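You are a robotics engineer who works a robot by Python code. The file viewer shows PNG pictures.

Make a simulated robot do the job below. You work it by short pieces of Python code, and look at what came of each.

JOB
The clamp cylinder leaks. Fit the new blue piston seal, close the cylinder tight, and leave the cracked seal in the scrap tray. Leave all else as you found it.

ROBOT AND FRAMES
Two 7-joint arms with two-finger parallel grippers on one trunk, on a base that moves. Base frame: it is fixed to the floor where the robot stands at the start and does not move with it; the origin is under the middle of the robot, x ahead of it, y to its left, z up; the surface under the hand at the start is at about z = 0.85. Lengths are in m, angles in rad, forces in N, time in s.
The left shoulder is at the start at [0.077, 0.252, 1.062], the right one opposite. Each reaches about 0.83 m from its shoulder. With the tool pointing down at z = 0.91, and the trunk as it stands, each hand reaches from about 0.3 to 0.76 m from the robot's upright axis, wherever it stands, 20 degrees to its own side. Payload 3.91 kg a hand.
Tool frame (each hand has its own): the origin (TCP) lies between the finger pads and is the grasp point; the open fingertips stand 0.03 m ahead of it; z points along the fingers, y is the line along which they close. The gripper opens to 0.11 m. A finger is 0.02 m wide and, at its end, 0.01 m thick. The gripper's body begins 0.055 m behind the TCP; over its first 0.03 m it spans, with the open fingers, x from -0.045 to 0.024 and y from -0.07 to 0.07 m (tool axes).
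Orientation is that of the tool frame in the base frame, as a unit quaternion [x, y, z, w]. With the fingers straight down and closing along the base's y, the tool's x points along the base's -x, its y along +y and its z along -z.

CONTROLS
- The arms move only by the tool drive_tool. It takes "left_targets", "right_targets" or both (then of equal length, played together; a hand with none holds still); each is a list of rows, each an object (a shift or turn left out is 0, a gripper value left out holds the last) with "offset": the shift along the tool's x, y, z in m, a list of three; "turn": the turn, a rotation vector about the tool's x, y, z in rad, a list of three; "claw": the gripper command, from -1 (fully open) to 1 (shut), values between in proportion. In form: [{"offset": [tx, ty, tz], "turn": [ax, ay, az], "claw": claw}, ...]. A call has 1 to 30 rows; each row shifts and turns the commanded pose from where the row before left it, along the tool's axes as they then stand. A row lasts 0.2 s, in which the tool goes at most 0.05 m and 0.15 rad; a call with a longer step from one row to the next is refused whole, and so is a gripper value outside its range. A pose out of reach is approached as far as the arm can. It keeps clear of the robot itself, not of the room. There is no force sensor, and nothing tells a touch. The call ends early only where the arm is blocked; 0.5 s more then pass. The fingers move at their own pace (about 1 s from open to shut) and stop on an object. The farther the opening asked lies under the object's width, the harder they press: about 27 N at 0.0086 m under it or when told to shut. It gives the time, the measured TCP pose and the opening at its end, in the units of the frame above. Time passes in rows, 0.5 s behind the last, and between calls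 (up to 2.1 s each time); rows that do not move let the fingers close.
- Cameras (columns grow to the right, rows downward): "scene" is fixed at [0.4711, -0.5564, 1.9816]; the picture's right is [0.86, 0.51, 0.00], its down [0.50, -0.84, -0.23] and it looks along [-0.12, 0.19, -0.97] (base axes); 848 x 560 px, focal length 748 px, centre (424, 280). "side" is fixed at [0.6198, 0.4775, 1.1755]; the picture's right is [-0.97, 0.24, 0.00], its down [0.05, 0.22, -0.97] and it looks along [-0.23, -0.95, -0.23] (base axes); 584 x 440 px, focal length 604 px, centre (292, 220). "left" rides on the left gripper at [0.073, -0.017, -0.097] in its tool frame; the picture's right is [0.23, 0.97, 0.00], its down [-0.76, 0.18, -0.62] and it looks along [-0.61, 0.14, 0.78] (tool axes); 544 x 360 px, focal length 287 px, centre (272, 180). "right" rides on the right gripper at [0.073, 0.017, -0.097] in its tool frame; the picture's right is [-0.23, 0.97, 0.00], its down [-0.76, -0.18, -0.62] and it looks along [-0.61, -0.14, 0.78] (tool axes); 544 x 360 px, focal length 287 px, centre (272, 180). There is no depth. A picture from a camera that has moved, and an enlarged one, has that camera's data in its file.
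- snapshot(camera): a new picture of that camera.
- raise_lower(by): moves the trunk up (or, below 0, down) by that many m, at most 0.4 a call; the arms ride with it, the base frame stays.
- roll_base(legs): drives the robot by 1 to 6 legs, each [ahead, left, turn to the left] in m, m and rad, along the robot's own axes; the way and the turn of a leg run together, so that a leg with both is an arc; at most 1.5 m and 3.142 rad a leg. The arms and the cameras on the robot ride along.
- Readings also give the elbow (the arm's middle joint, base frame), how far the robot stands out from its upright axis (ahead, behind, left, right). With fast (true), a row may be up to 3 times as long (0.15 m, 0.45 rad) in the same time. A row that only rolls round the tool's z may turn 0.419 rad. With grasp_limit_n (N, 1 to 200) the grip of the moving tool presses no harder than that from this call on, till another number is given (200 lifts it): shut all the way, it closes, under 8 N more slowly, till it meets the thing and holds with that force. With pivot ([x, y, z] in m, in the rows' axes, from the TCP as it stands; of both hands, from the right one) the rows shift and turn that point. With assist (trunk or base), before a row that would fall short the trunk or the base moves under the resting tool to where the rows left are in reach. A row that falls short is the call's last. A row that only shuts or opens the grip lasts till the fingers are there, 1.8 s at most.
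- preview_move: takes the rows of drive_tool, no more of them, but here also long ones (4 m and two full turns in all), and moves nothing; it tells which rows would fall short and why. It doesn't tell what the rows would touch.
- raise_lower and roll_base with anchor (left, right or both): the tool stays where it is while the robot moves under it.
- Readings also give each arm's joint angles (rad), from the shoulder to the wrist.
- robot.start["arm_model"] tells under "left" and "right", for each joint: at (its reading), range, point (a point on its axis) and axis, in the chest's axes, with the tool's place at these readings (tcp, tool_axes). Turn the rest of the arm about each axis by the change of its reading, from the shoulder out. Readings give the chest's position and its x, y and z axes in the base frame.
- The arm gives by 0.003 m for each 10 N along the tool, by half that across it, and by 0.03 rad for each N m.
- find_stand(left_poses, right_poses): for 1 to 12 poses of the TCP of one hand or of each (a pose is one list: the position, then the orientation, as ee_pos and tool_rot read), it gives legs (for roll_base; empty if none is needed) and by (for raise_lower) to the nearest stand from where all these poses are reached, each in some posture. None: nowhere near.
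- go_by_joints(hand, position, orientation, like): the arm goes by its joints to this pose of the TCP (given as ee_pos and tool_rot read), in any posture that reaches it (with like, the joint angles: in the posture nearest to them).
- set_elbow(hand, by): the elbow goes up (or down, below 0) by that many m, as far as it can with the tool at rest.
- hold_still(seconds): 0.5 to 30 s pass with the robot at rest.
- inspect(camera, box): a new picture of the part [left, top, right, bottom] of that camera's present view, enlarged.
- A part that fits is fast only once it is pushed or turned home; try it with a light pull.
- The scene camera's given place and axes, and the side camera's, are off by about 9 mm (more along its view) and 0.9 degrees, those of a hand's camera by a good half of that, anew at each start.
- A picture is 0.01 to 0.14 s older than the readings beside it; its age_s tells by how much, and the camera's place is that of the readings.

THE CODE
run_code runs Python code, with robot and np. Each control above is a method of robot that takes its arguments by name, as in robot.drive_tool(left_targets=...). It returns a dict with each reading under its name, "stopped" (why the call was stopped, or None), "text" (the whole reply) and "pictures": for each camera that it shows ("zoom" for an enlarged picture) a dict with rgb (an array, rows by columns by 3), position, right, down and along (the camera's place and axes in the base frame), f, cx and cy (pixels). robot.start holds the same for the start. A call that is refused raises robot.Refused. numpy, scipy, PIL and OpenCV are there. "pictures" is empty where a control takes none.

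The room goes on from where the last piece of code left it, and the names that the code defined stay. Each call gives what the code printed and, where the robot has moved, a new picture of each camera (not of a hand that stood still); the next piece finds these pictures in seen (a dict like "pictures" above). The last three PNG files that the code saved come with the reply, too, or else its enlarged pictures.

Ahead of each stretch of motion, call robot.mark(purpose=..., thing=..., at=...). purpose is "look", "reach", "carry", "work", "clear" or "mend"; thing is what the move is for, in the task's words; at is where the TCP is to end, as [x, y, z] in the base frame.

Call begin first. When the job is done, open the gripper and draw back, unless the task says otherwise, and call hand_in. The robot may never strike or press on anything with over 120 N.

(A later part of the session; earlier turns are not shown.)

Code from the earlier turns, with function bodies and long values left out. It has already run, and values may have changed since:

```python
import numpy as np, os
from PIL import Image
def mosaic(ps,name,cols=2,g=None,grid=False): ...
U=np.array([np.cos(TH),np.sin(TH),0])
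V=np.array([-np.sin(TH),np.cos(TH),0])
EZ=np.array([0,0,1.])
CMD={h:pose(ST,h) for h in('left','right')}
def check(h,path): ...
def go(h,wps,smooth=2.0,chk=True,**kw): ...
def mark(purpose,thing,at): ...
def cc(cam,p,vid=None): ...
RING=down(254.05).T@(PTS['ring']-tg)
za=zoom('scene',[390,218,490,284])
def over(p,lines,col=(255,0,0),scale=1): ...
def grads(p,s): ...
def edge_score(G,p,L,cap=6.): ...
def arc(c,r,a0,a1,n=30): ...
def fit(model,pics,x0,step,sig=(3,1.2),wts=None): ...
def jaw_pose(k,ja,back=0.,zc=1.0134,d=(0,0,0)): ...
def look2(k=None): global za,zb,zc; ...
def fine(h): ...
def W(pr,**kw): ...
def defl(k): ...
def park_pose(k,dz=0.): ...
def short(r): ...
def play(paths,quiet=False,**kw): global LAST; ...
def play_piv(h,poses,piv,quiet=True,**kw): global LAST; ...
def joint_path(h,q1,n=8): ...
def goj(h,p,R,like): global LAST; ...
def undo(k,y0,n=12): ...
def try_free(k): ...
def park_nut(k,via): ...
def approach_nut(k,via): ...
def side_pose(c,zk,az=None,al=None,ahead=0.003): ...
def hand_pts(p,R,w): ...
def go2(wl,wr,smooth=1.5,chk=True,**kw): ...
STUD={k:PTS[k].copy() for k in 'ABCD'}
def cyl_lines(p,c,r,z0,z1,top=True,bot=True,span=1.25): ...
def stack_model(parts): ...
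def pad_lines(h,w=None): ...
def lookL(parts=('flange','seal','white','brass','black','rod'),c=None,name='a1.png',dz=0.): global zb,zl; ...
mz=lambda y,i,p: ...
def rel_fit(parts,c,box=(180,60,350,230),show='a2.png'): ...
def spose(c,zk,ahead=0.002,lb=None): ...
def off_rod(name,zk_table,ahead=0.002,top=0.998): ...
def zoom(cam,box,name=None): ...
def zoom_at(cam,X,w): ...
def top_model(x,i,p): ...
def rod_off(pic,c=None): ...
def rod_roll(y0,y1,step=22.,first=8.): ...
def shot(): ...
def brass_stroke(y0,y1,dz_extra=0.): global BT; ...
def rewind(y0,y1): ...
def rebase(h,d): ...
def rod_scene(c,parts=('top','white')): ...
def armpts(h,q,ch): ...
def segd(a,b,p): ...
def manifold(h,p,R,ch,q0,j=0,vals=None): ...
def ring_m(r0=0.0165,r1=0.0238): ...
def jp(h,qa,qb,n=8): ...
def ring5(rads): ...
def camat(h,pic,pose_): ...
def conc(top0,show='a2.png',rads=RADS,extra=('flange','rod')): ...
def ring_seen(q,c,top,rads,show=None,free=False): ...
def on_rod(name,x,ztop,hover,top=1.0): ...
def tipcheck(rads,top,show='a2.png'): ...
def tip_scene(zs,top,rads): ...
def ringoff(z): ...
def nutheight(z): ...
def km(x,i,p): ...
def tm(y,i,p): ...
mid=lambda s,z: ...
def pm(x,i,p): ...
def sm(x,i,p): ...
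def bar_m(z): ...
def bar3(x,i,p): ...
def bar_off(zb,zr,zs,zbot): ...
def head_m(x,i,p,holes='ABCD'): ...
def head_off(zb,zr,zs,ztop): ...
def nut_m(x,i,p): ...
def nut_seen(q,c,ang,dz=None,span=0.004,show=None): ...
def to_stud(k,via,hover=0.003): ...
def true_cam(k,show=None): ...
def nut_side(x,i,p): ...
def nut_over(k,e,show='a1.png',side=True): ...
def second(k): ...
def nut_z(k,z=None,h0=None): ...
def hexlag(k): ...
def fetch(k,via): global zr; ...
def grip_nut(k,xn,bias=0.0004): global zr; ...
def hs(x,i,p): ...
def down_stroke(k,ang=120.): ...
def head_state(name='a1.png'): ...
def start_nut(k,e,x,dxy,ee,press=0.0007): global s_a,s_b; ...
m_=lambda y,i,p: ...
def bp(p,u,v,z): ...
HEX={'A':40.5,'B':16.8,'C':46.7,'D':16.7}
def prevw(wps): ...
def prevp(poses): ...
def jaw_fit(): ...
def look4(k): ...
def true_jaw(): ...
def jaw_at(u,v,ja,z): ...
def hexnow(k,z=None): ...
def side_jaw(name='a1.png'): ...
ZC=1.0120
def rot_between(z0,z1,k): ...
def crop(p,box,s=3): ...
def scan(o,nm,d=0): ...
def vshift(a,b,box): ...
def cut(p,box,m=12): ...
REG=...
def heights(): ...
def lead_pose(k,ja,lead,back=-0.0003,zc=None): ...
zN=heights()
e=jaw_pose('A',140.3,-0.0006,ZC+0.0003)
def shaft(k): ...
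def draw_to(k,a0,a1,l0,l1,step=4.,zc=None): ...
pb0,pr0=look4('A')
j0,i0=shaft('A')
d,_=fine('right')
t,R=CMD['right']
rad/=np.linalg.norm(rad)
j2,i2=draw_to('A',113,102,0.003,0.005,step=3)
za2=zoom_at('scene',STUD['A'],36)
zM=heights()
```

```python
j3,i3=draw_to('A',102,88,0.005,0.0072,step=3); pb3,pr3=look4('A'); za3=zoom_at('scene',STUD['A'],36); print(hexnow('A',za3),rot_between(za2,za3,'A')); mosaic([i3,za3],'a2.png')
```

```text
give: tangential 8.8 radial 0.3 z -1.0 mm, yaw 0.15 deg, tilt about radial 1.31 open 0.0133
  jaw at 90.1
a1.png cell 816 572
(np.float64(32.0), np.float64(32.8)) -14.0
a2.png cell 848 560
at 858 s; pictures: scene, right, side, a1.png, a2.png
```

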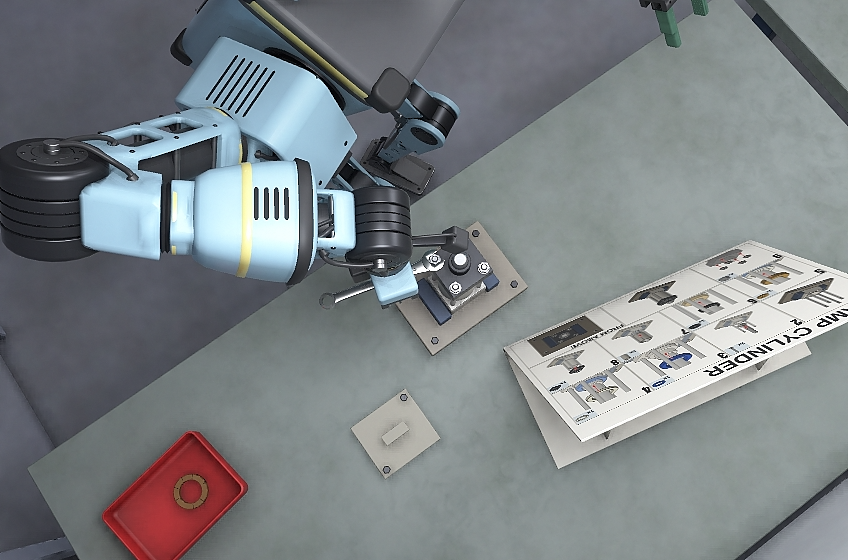

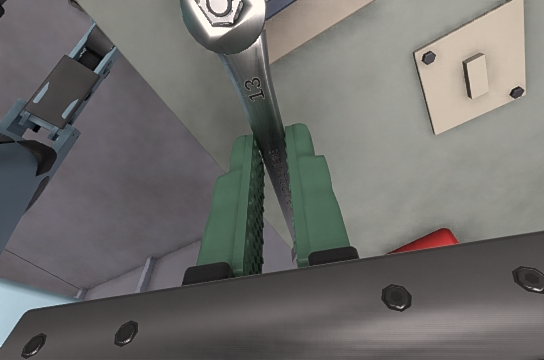

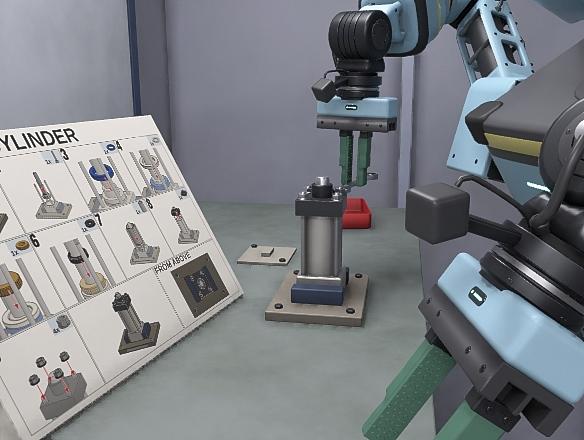

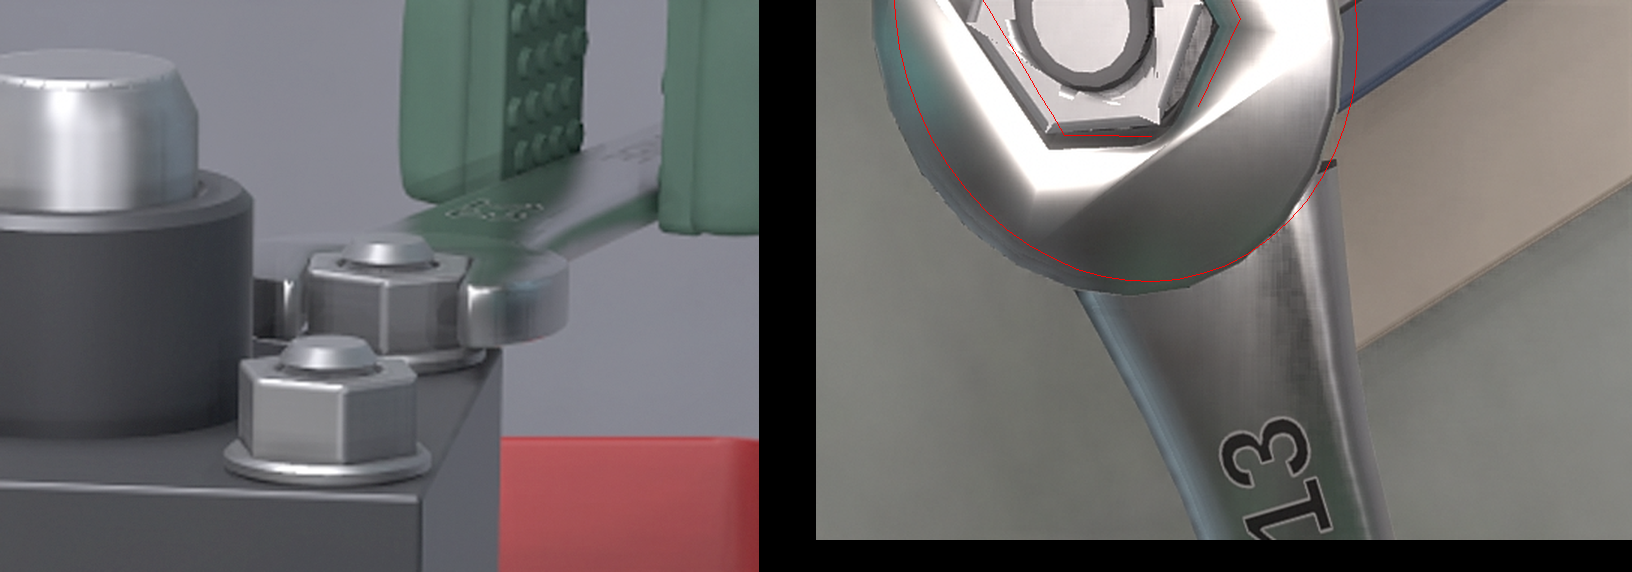

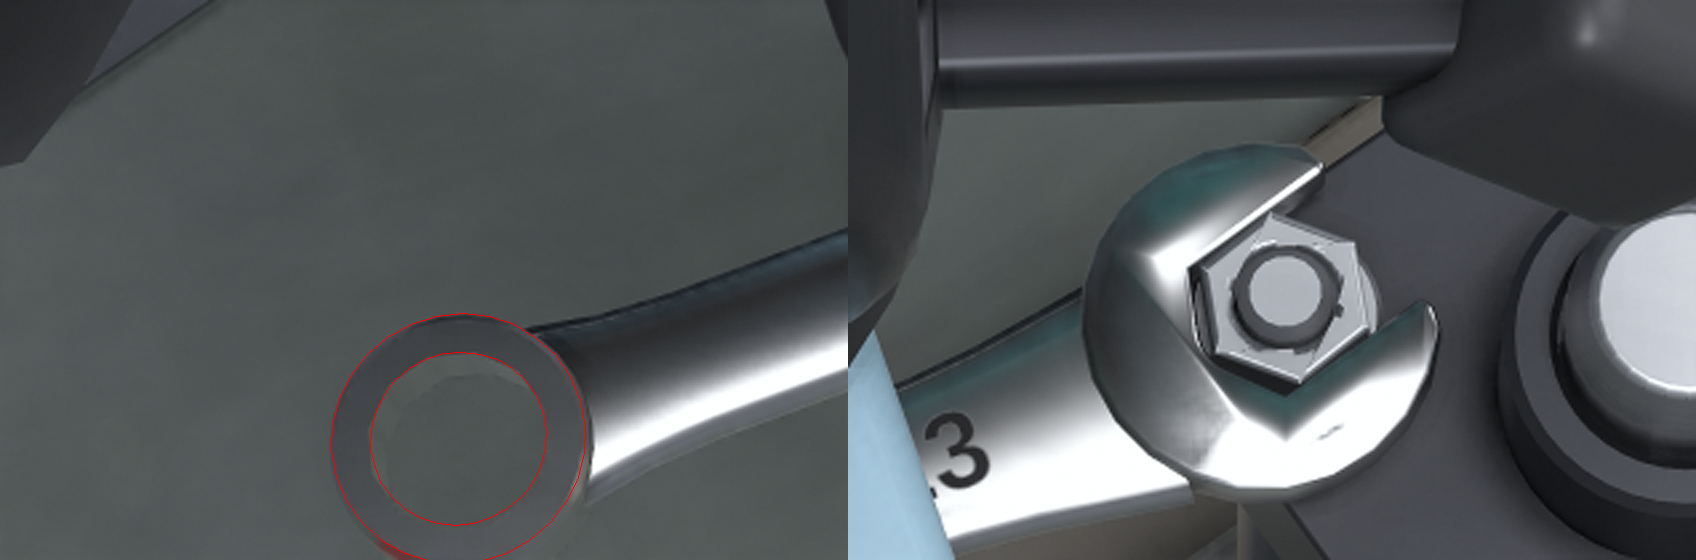

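```python
HEX['A']=32.8
def leave(k,ja,z=0.0003):
    return [W(jaw_pose(k,ja,0.0005,ZC+z),v=0.004),W(jaw_pose(k,ja,0.014,ZC+z+0.0007),v=0.006)]
e=jaw_pose('B',139,-0.0006,ZC+0.0003)
mark('reach','tie-rod nut',e[0])
go('right',leave('A',92)+[W(jaw_pose('A',94,0.022,ZC+0.0015),v=0.012),W(jaw_at(0.008,-0.048,116,ZC+0.0015),v=0.02),W(jaw_pose('B',136,0.023,ZC+0.001),v=0.02),W(jaw_pose('B',139,0.018,ZC+0.0003),v=0.007),W(jaw_pose('B',139,0.015,ZC+0.0003),v=0.005)],smooth=1.2)
defl('B'); look2(); side_jaw('a2.png'); print('A',hexnow('A',za))
```

```text
right t=861.7 p [0.4068, -0.4403, 1.0388] yaw 100.1 open 0.0132 err mm [-0.9 -0.8  0.3] deg [ 0.1  -0.23 -0.23] q [0.443, 2.22, 0.272, 2.023, 2.203, -1.393, 1.922]
  give: tangential -0.9 radial 0.1 z 0.7 mm, yaw -0.24 deg, tilt about radial 0.22 open 0.0132
A (np.float64(32.0), np.float64(32.8))
at 862 s; pictures: scene, right, side, a1.png, a2.png
```

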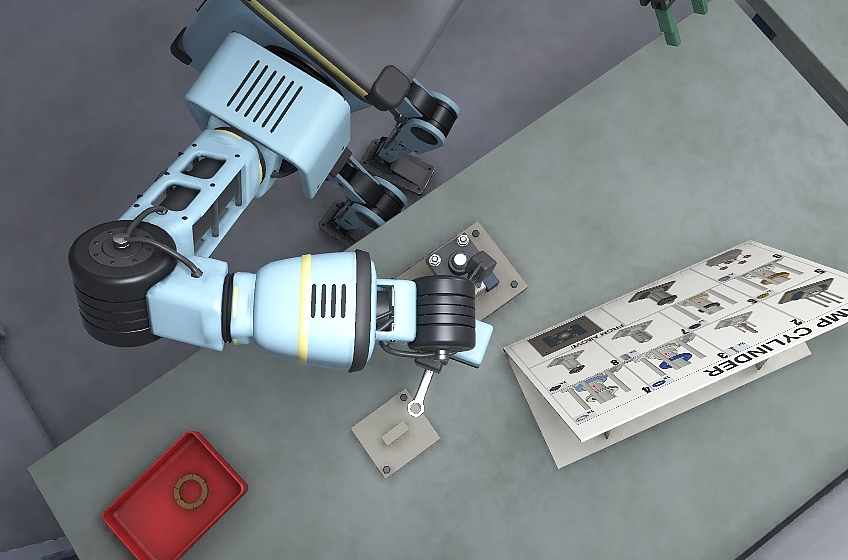

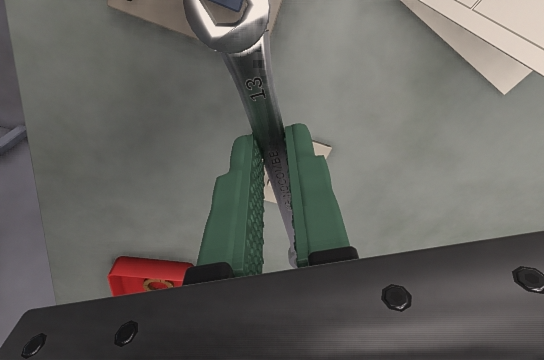

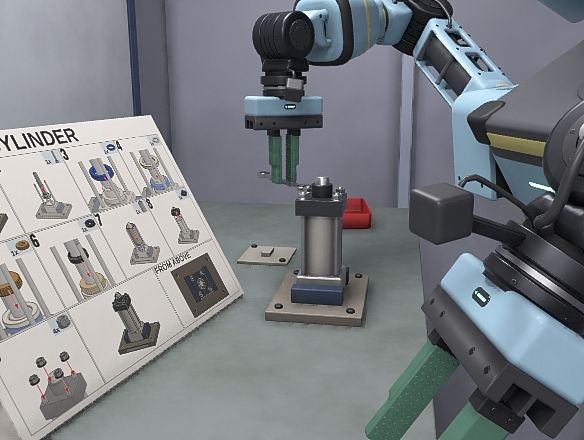

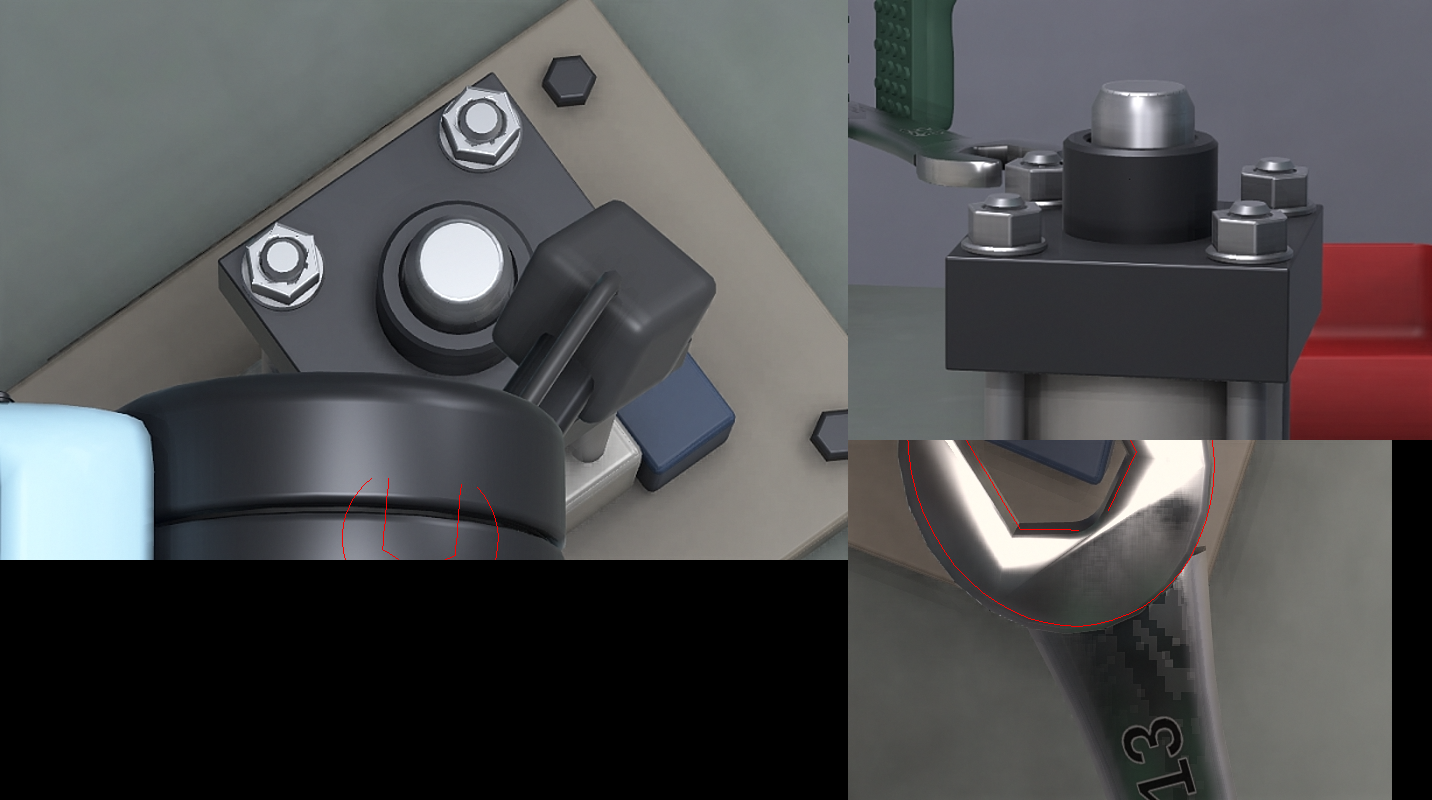

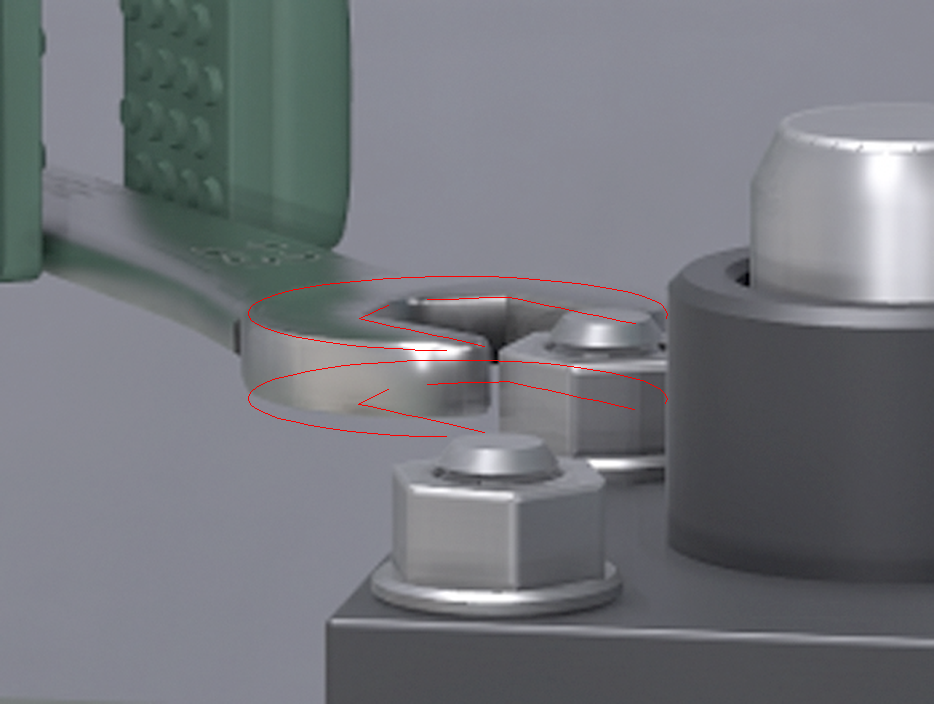

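```python
def draw_path(k,knots,step=3.5,zc=None):
    pa=[]
    for (a0,l0),(a1,l1) in zip(knots[:-1],knots[1:]):
        n=max(2,int(np.ceil((abs(a1-a0)+abs(l1-l0)/0.0011)/step))); pa+=[lead_pose(k,a,l,zc=zc) for a,l in zip(np.linspace(a0,a1,n+1)[1:],np.linspace(l0,l1,n+1)[1:])]
    return pa
def on_and_draw(k,ja,knots,z=0.):
    go('right',[W(jaw_pose(k,ja,-0.0008,ZC+z),v=0.005)],smooth=1.2,quiet=True)
    global pr0
    pb0,pr0=look4(k); defl(k); shaft(k)
    d,_=fine('right'); t,R=CMD['right']; rad=(t-STUD[k])*[1,1,0]; rad/=np.linalg.norm(rad)
    assert d@rad<2.8,'jaw not home'
    pa=draw_path(k,knots,zc=ZC+z+0.0002); assert check('right',pa)
    mark('work','tie-rod nut',pa[-1][0]); play({'right':pa},quiet=True); defl(k); j,im=shaft(k); look4(k); mosaic([im,pr0],'a2.png'); return j
on_and_draw('B',139,[(139,0),(134,0.005),(118.2,0.0068)])
```

```text
a1.png cell 816 572
  give: tangential -0.3 radial 2.3 z 0.6 mm, yaw -0.52 deg, tilt about radial 0.26 open 0.0132
  jaw at 138.9
  give: tangential 8.6 radial 0.4 z -0.2 mm, yaw 0.49 deg, tilt about radial 1.83 open 0.0133
  jaw at 120.8
a1.png cell 816 572
a2.png cell 848 560
at 865 s; pictures: scene, right, side, a1.png, a2.png
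```

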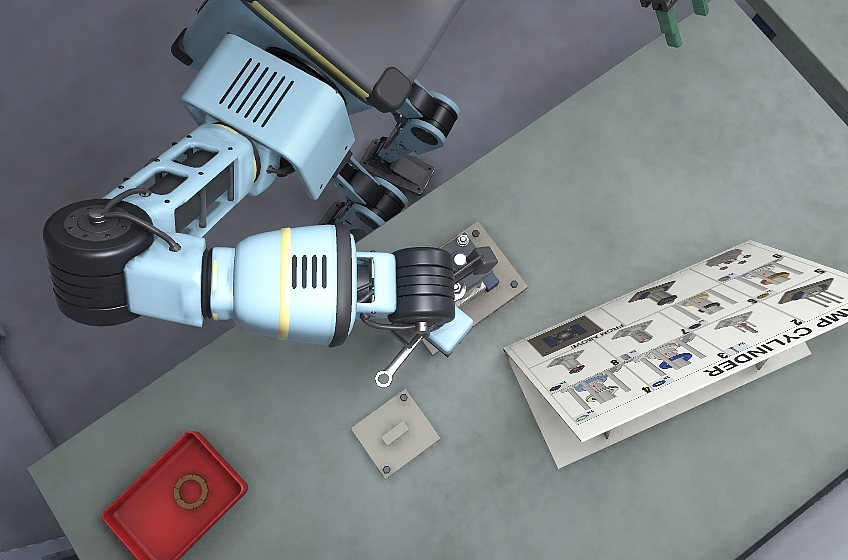

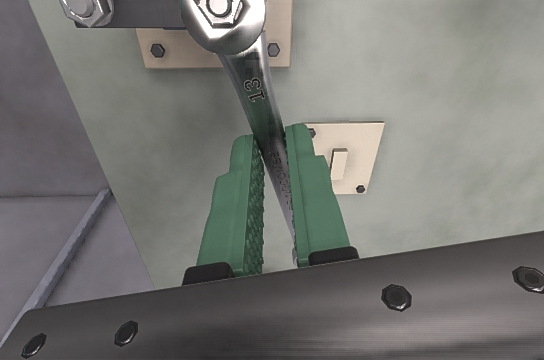

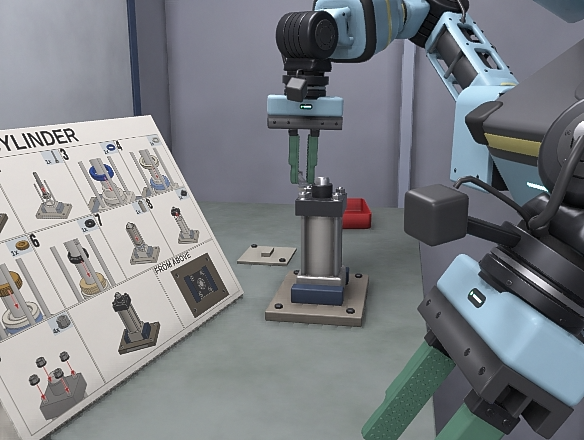

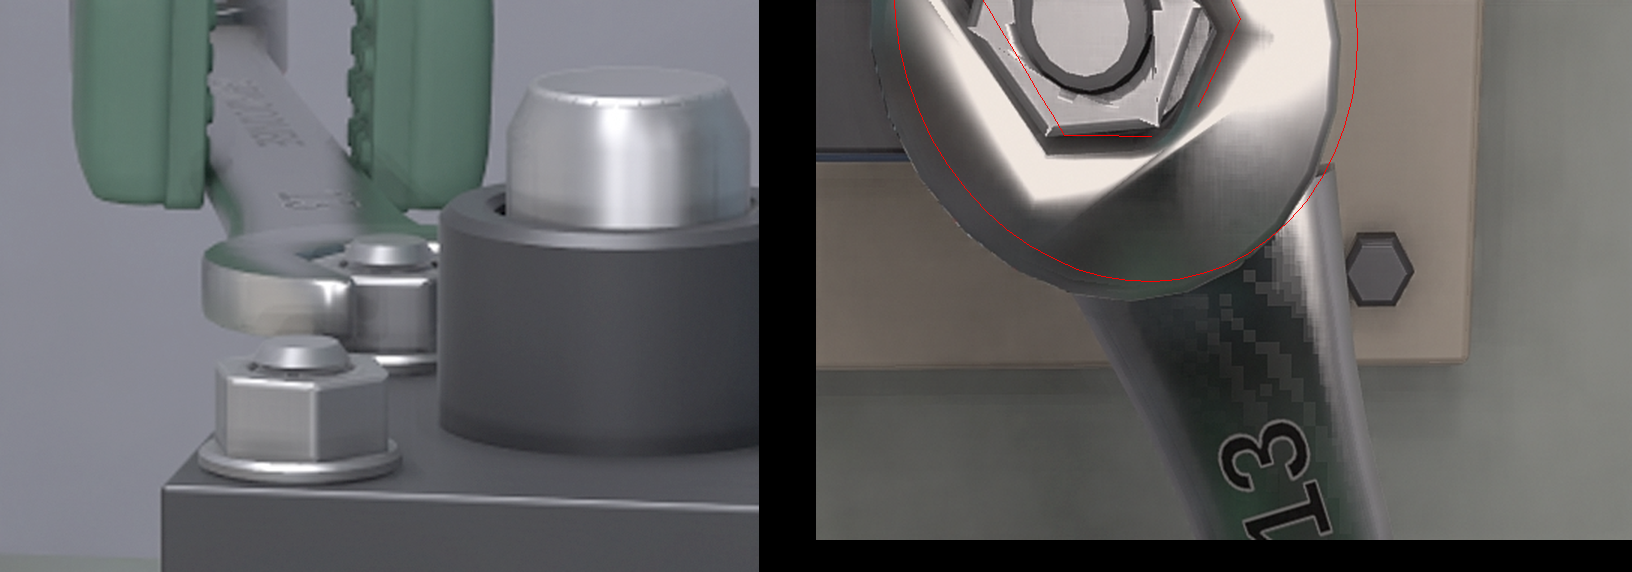

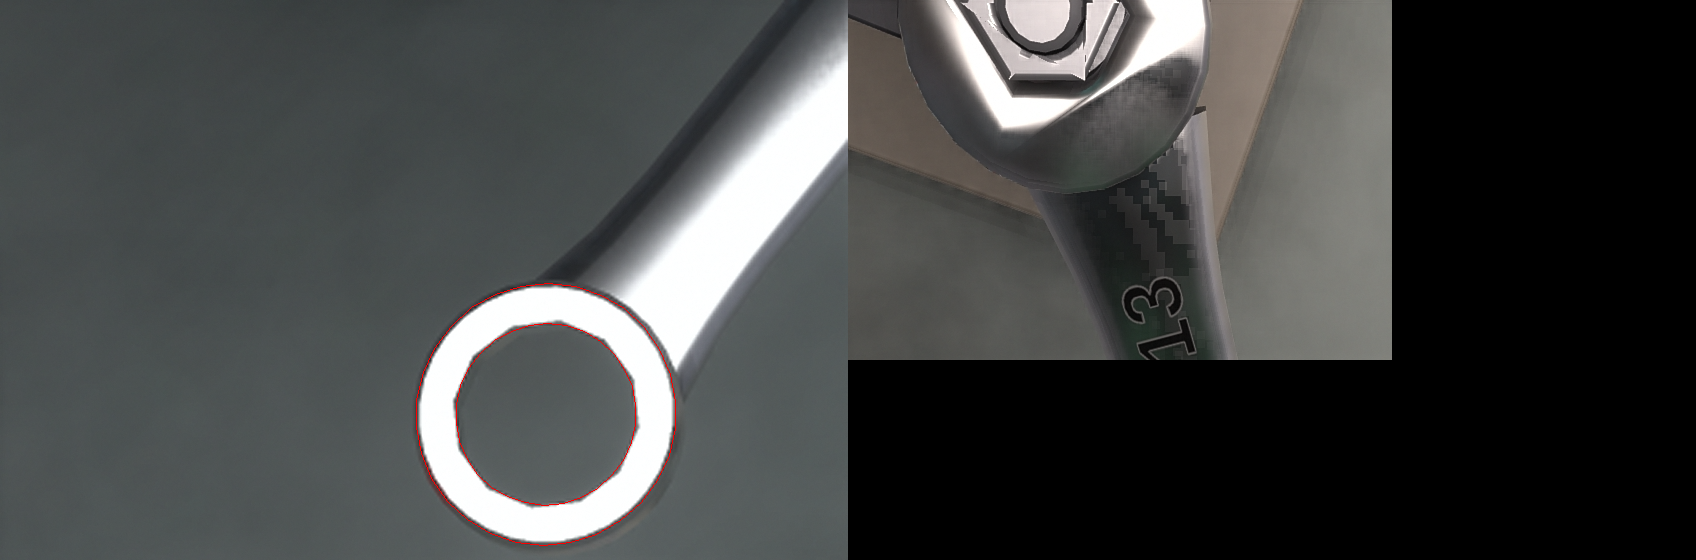

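```python
HEX['B']=3.6
e=jaw_pose('C',226.7,-0.0008,ZC)
mark('reach','tie-rod nut',e[0])
go('right',leave('B',123,0.0002)+[W(jaw_pose('B',126,0.021,ZC+0.012),v=0.012),W(jaw_at(0.037,-0.004,163,ZC+0.018),v=0.025),W(jaw_at(0.036,0.026,200,ZC+0.018),v=0.025),W(jaw_pose('C',225,0.023,ZC+0.012),v=0.025),W(jaw_pose('C',226.7,0.018,ZC),v=0.008),W(jaw_pose('C',226.7,0.016,ZC),v=0.005)],smooth=1.5)
defl('C'); look2(); side_jaw('a2.png'); print('B',hexnow('B',za)); y,im=jaw_fit(); print(y[:2]*1000,np.degrees(y[2]))
```

```text
right t=870.0 p [0.4844, -0.3054, 1.0386] yaw 187.7 open 0.0132 err mm [ 0.4 -0.3  0.4] deg [ 0.22  0.13 -0.32] q [-0.14, 2.403, 0.923, 1.82, 2.162, -1.445, 0.702]
  give: tangential -0.8 radial -0.2 z 0.4 mm, yaw -0.25 deg, tilt about radial 0.28 open 0.0132
B (np.float64(40.0), np.float64(39.8))
[-0.53478751 -0.11942141] 2.48382233147614
at 870 s; pictures: scene, right, side, a1.png, a2.png
```

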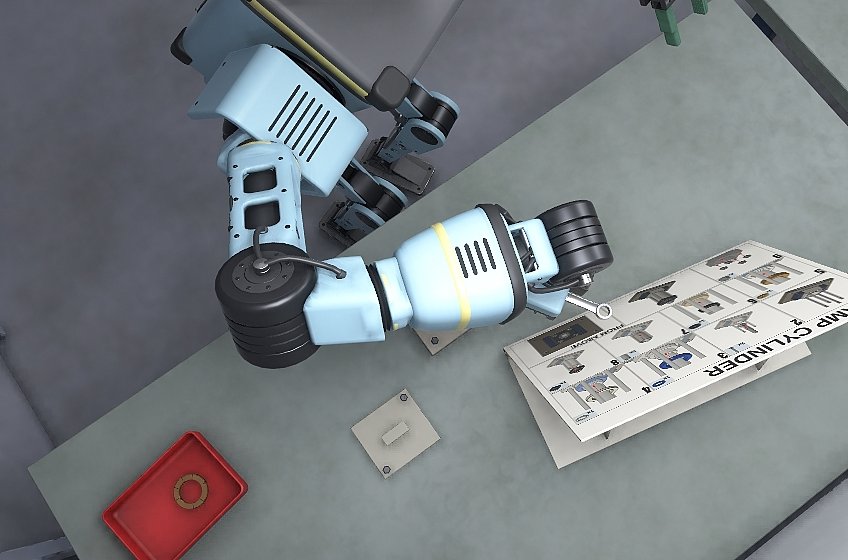

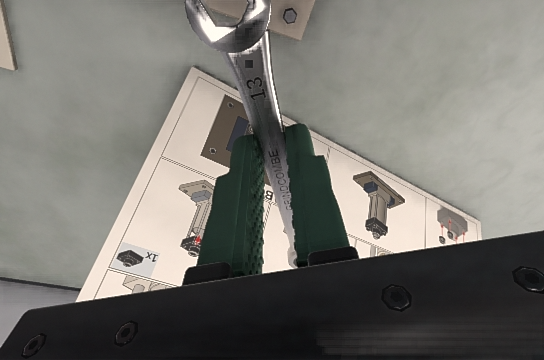

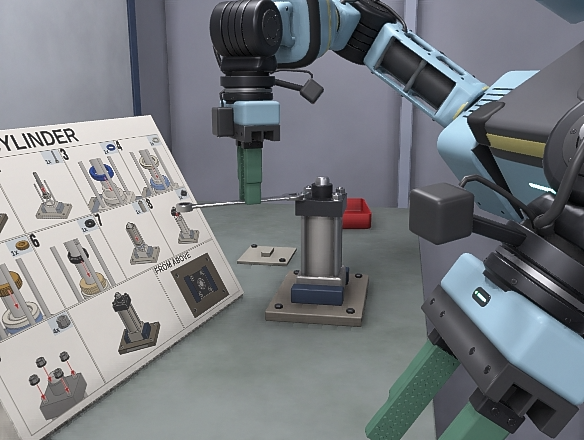

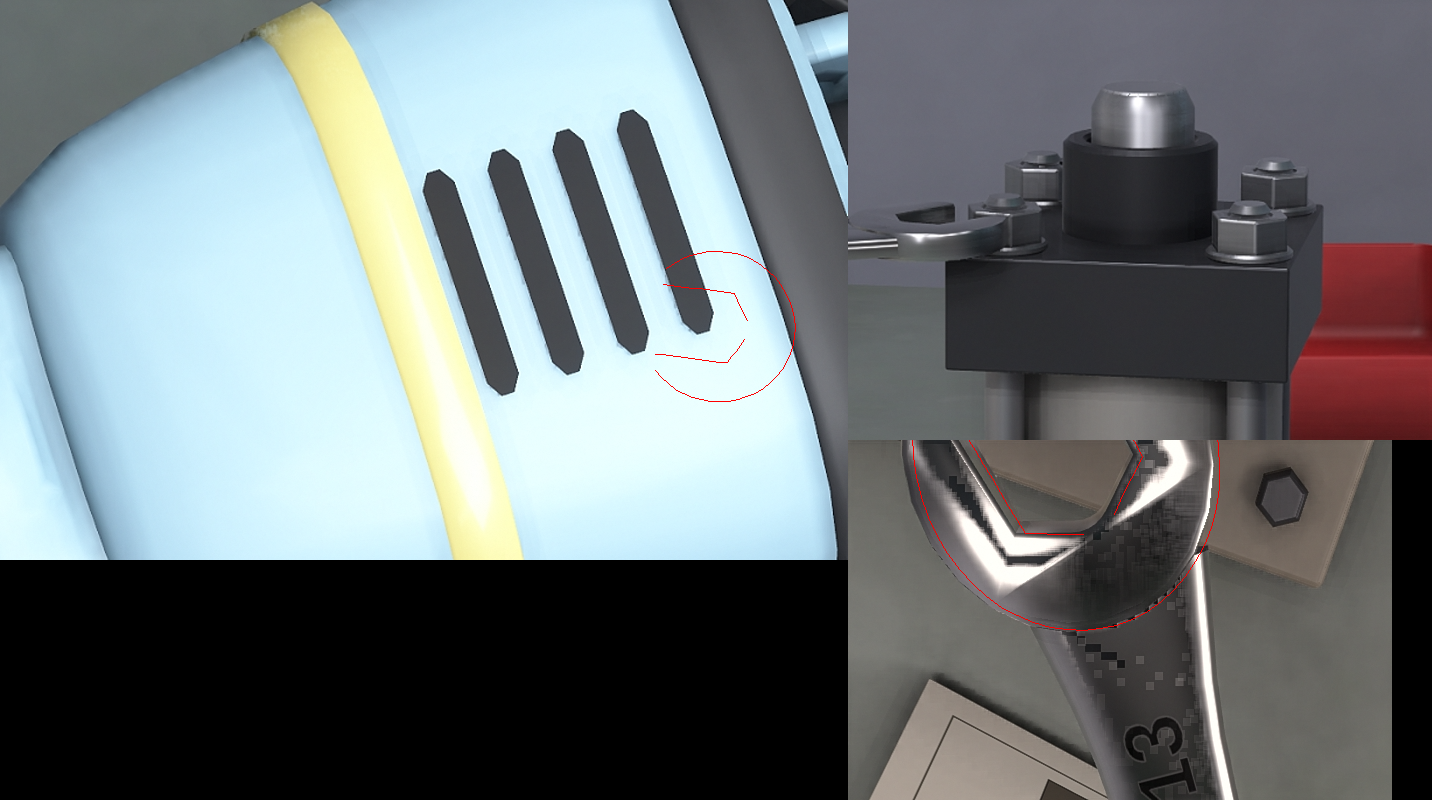

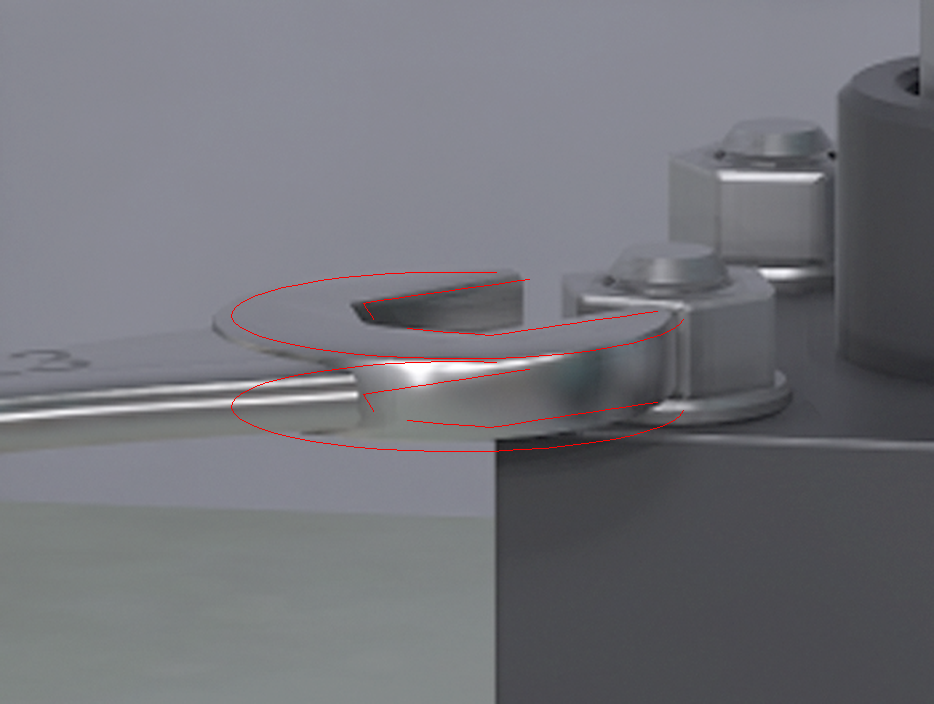

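```python
t,R=CMD['right']; rad=(t-STUD['C'])*[1,1,0]; rad/=np.linalg.norm(rad); rebase('right',-0.0007*np.cross(EZ,rad))
JAW=np.array([0.0624,-0.0021,0.026])
on_and_draw('C',226.7,[(226.7,0),(215,0.0003),(148.4,0.007)])
```

```text
a1.png cell 816 572
  give: tangential 0.6 radial 2.1 z 0.5 mm, yaw -0.22 deg, tilt about radial 0.27 open 0.0132
  jaw at 226.5
  give: tangential 8.3 radial 0.7 z -0.1 mm, yaw 0.30 deg, tilt about radial 1.57 open 0.0133
  jaw at 150.4
a1.png cell 816 572
a2.png cell 848 560
at 877 s; pictures: scene, right, side, a1.png, a2.png
```

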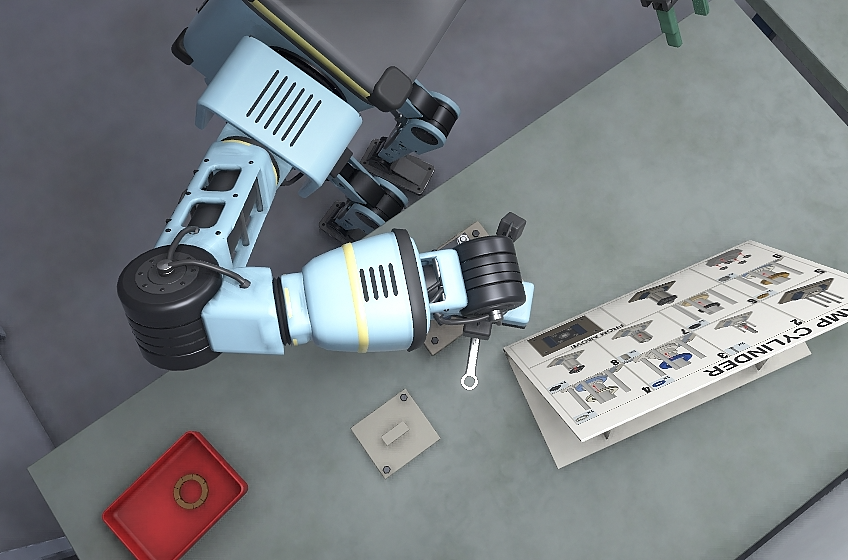

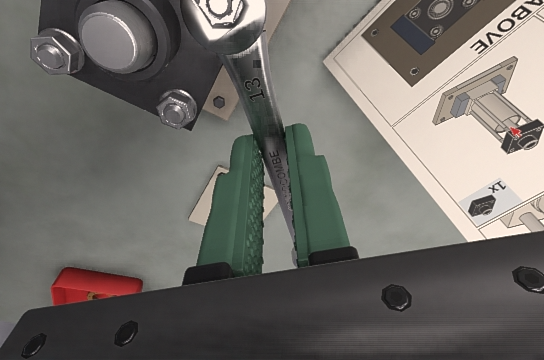

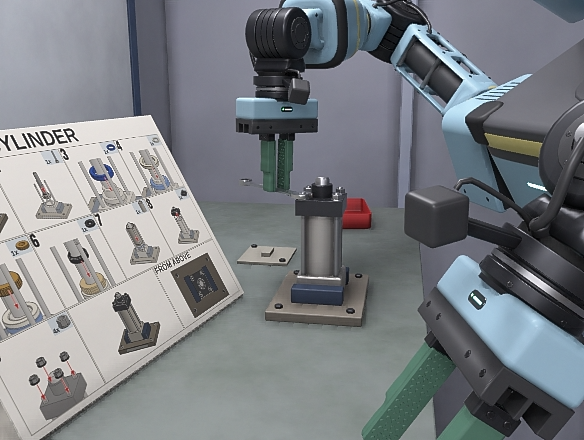

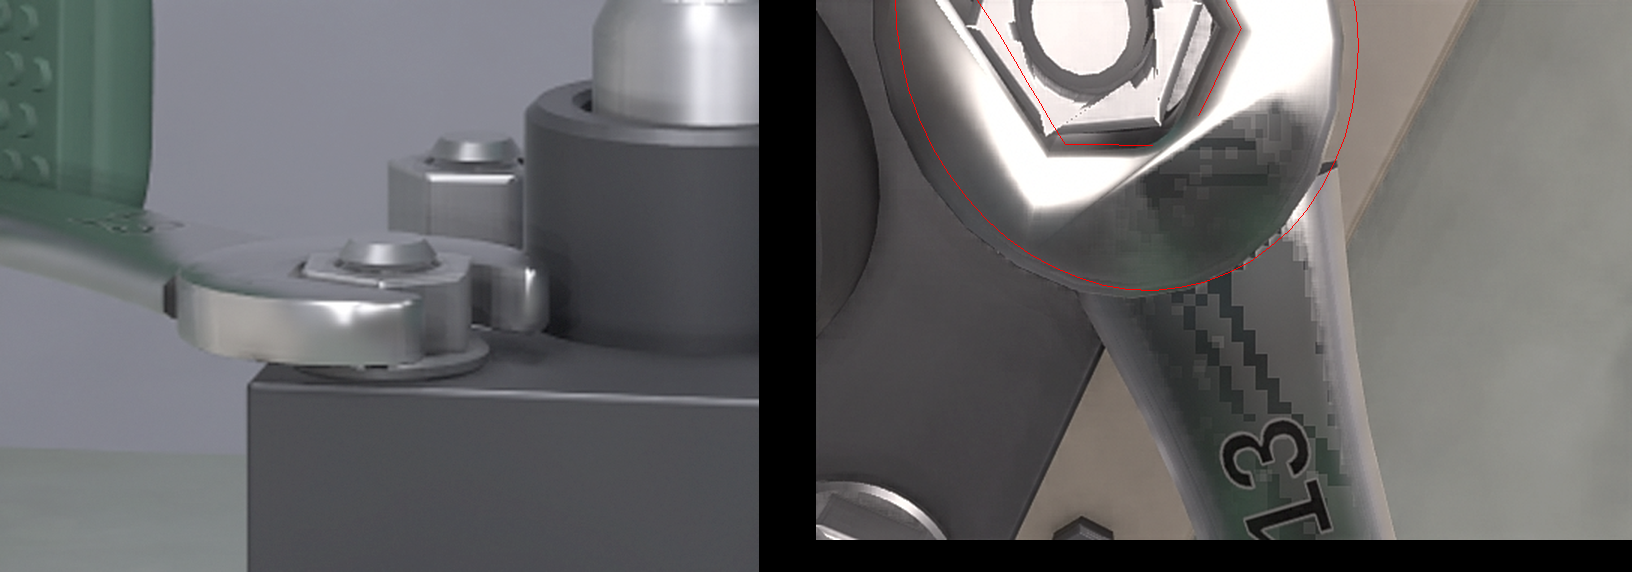

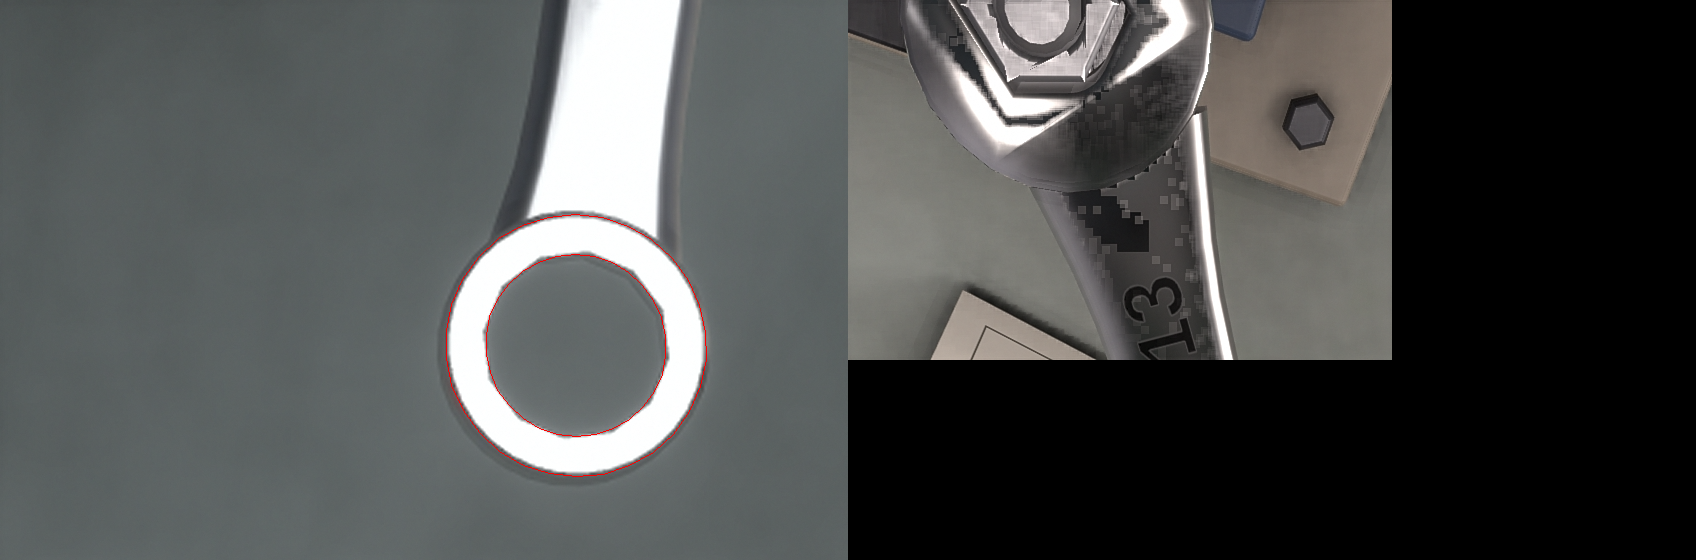

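```python
HEX['C']=33.2
e=jaw_pose('D',284.7,-0.0008,ZC)
wp=leave('C',152.5,0.0002)+[W(jaw_pose('C',157,0.020,ZC+0.012),v=0.012),W(jaw_at(0.034,0.032,197,ZC+0.018),v=0.025),W(jaw_at(0.006,0.043,242,ZC+0.018),v=0.025),W(jaw_pose('D',282,0.023,ZC+0.010),v=0.025),W(jaw_pose('D',284.7,0.018,ZC),v=0.008),W(jaw_pose('D',284.7,0.016,ZC),v=0.005)]
print(prevp([(w['p'],w['R']) for w in wp]+[e,lead_pose('D',260,0.005),lead_pose('D',238,0.007)]))
mark('reach','tie-rod nut',e[0])
go('right',wp,smooth=1.5)
defl('D'); look2(); side_jaw('a2.png'); y,im=jaw_fit(); print(y[:2]*1000,np.degrees(y[2]))
```

```text
every row is in reach
right t=882.1 p [0.3898, -0.2274, 1.0378] yaw 245.9 open 0.0132 err mm [-0.8  1.9 -0.2] deg [ 0.16 -0.03 -0.08] q [-0.188, 2.421, 1.182, 2.128, 2.178, -1.44, 0.093]
  give: tangential 1.7 radial 1.2 z 0.0 mm, yaw -0.06 deg, tilt about radial -0.01 open 0.0132
[0.39609289 0.29204997] 0.8646808223775678
at 882 s; pictures: scene, right, side, a1.png, a2.png
```

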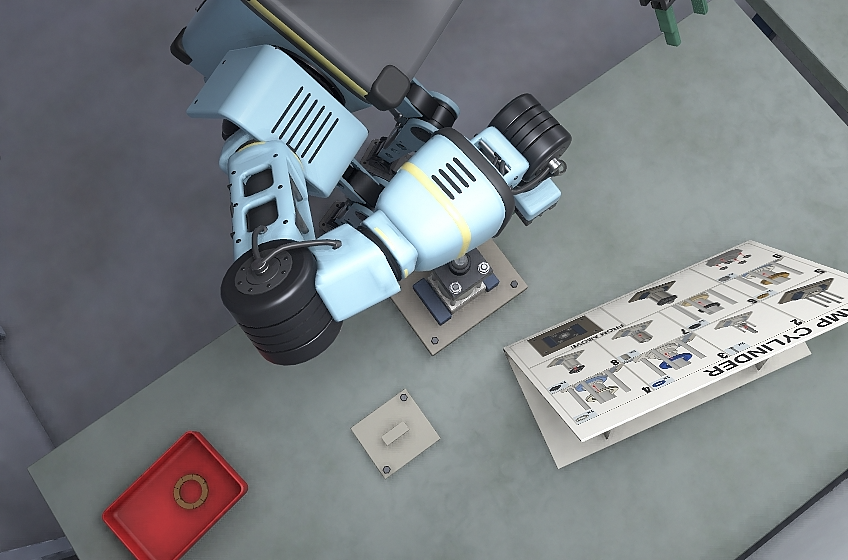

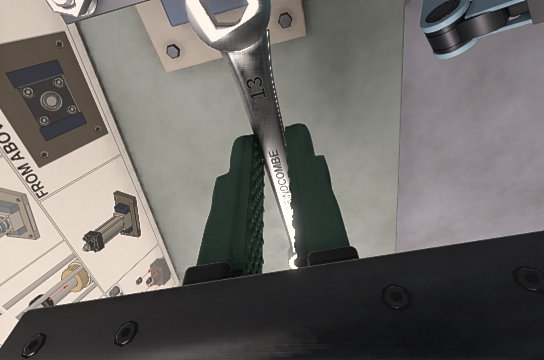

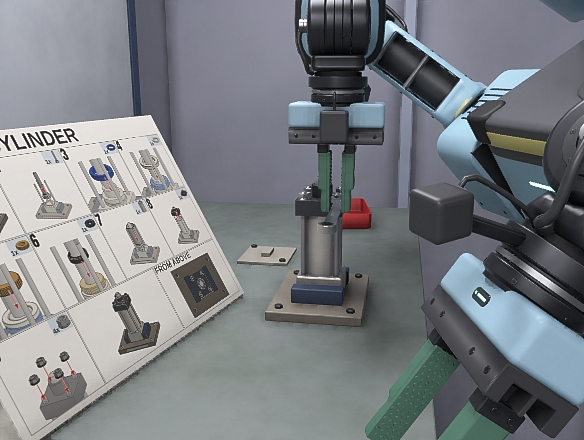

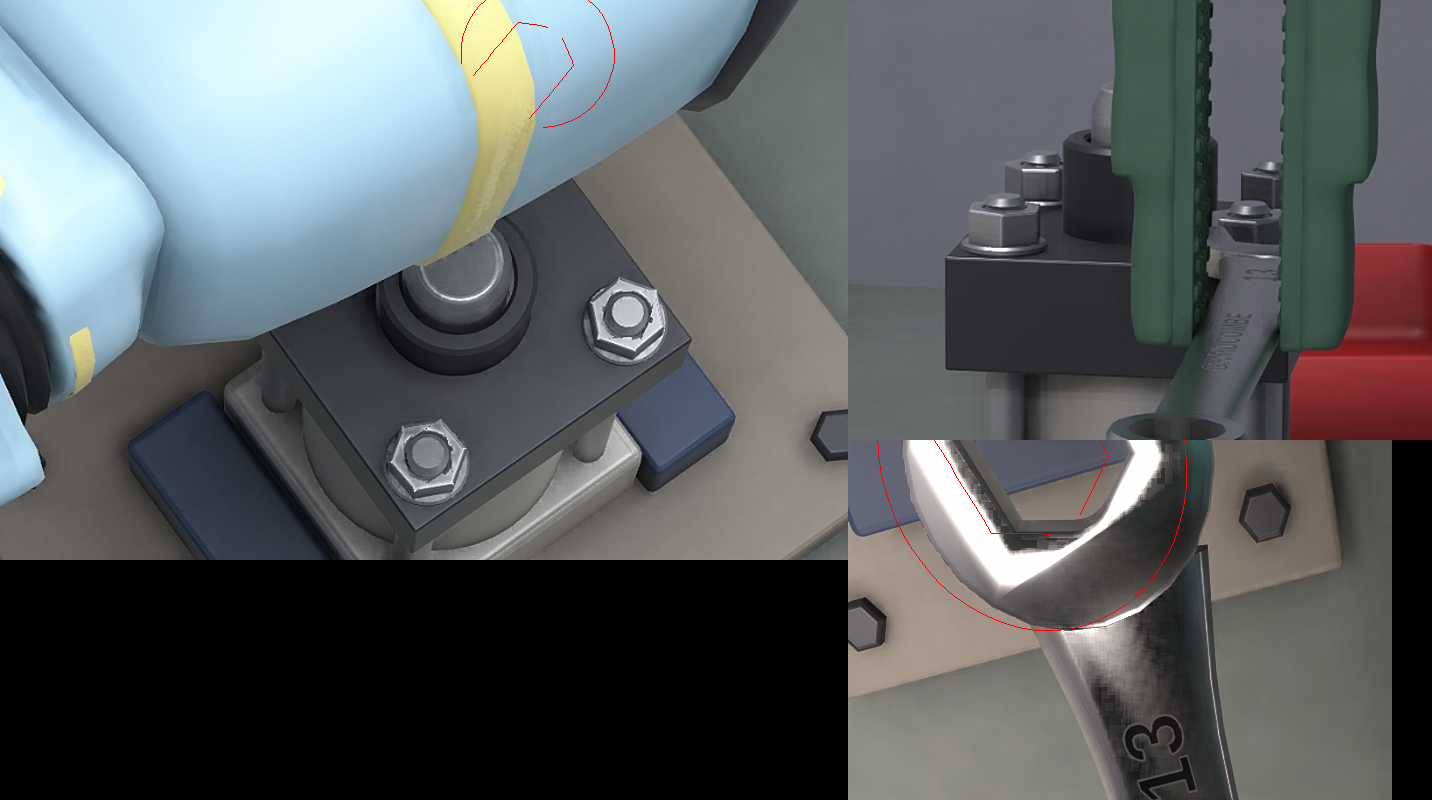

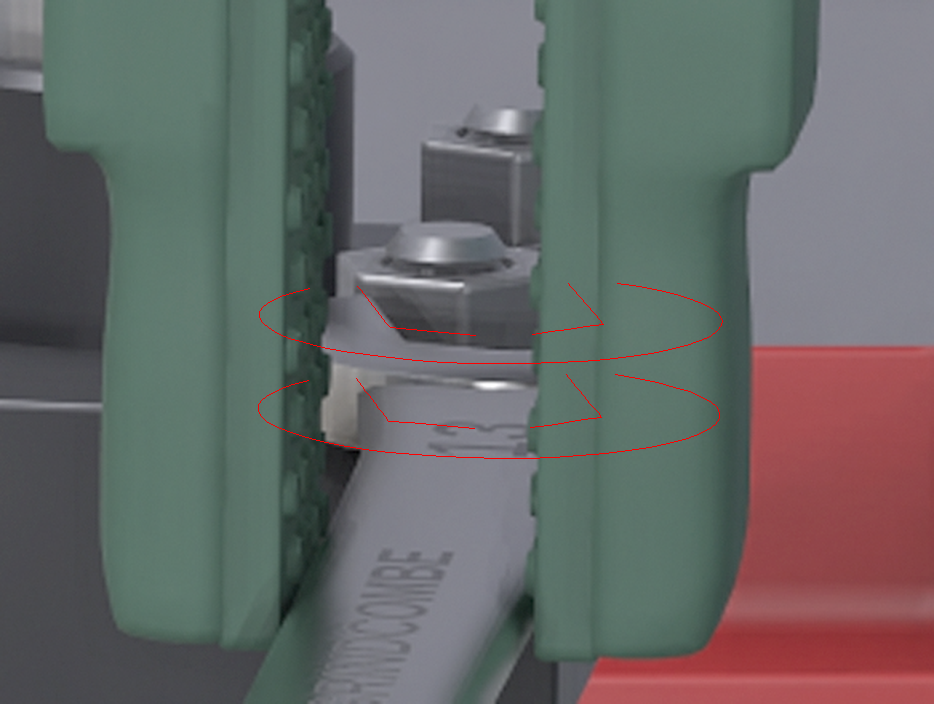

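```python
print('B',hexnow('B',za),'C',hexnow('C',za))
d,_=fine('right'); t,R=CMD['right']; rad=(t-STUD['D'])*[1,1,0]; rad/=np.linalg.norm(rad); tan=np.cross(EZ,rad)
rebase('right',0.0013*tan+0.0006*rad); JAW=np.array([0.0626,-0.0020,0.0265])
go('right',[W(jaw_pose('D',284.7,0.0135,ZC),v=0.003)],smooth=1.0,quiet=True)
on_and_draw('D',284.7,[(284.7,0),(280,0.0015),(238.2,0.007)])
```

```text
B (np.float64(5.0), np.float64(4.6)) C (np.float64(34.5), np.float64(35.7))
a1.png cell 816 572
  give: tangential 0.1 radial 1.5 z -0.0 mm, yaw -0.46 deg, tilt about radial 0.17 open 0.0132
  jaw at 284.1
  give: tangential 8.9 radial -0.5 z -0.6 mm, yaw 0.77 deg, tilt about radial 1.22 open 0.0133
  jaw at 240.3
a1.png cell 816 572
a2.png cell 848 560
at 888 s; pictures: scene, right, side, a1.png, a2.png
```

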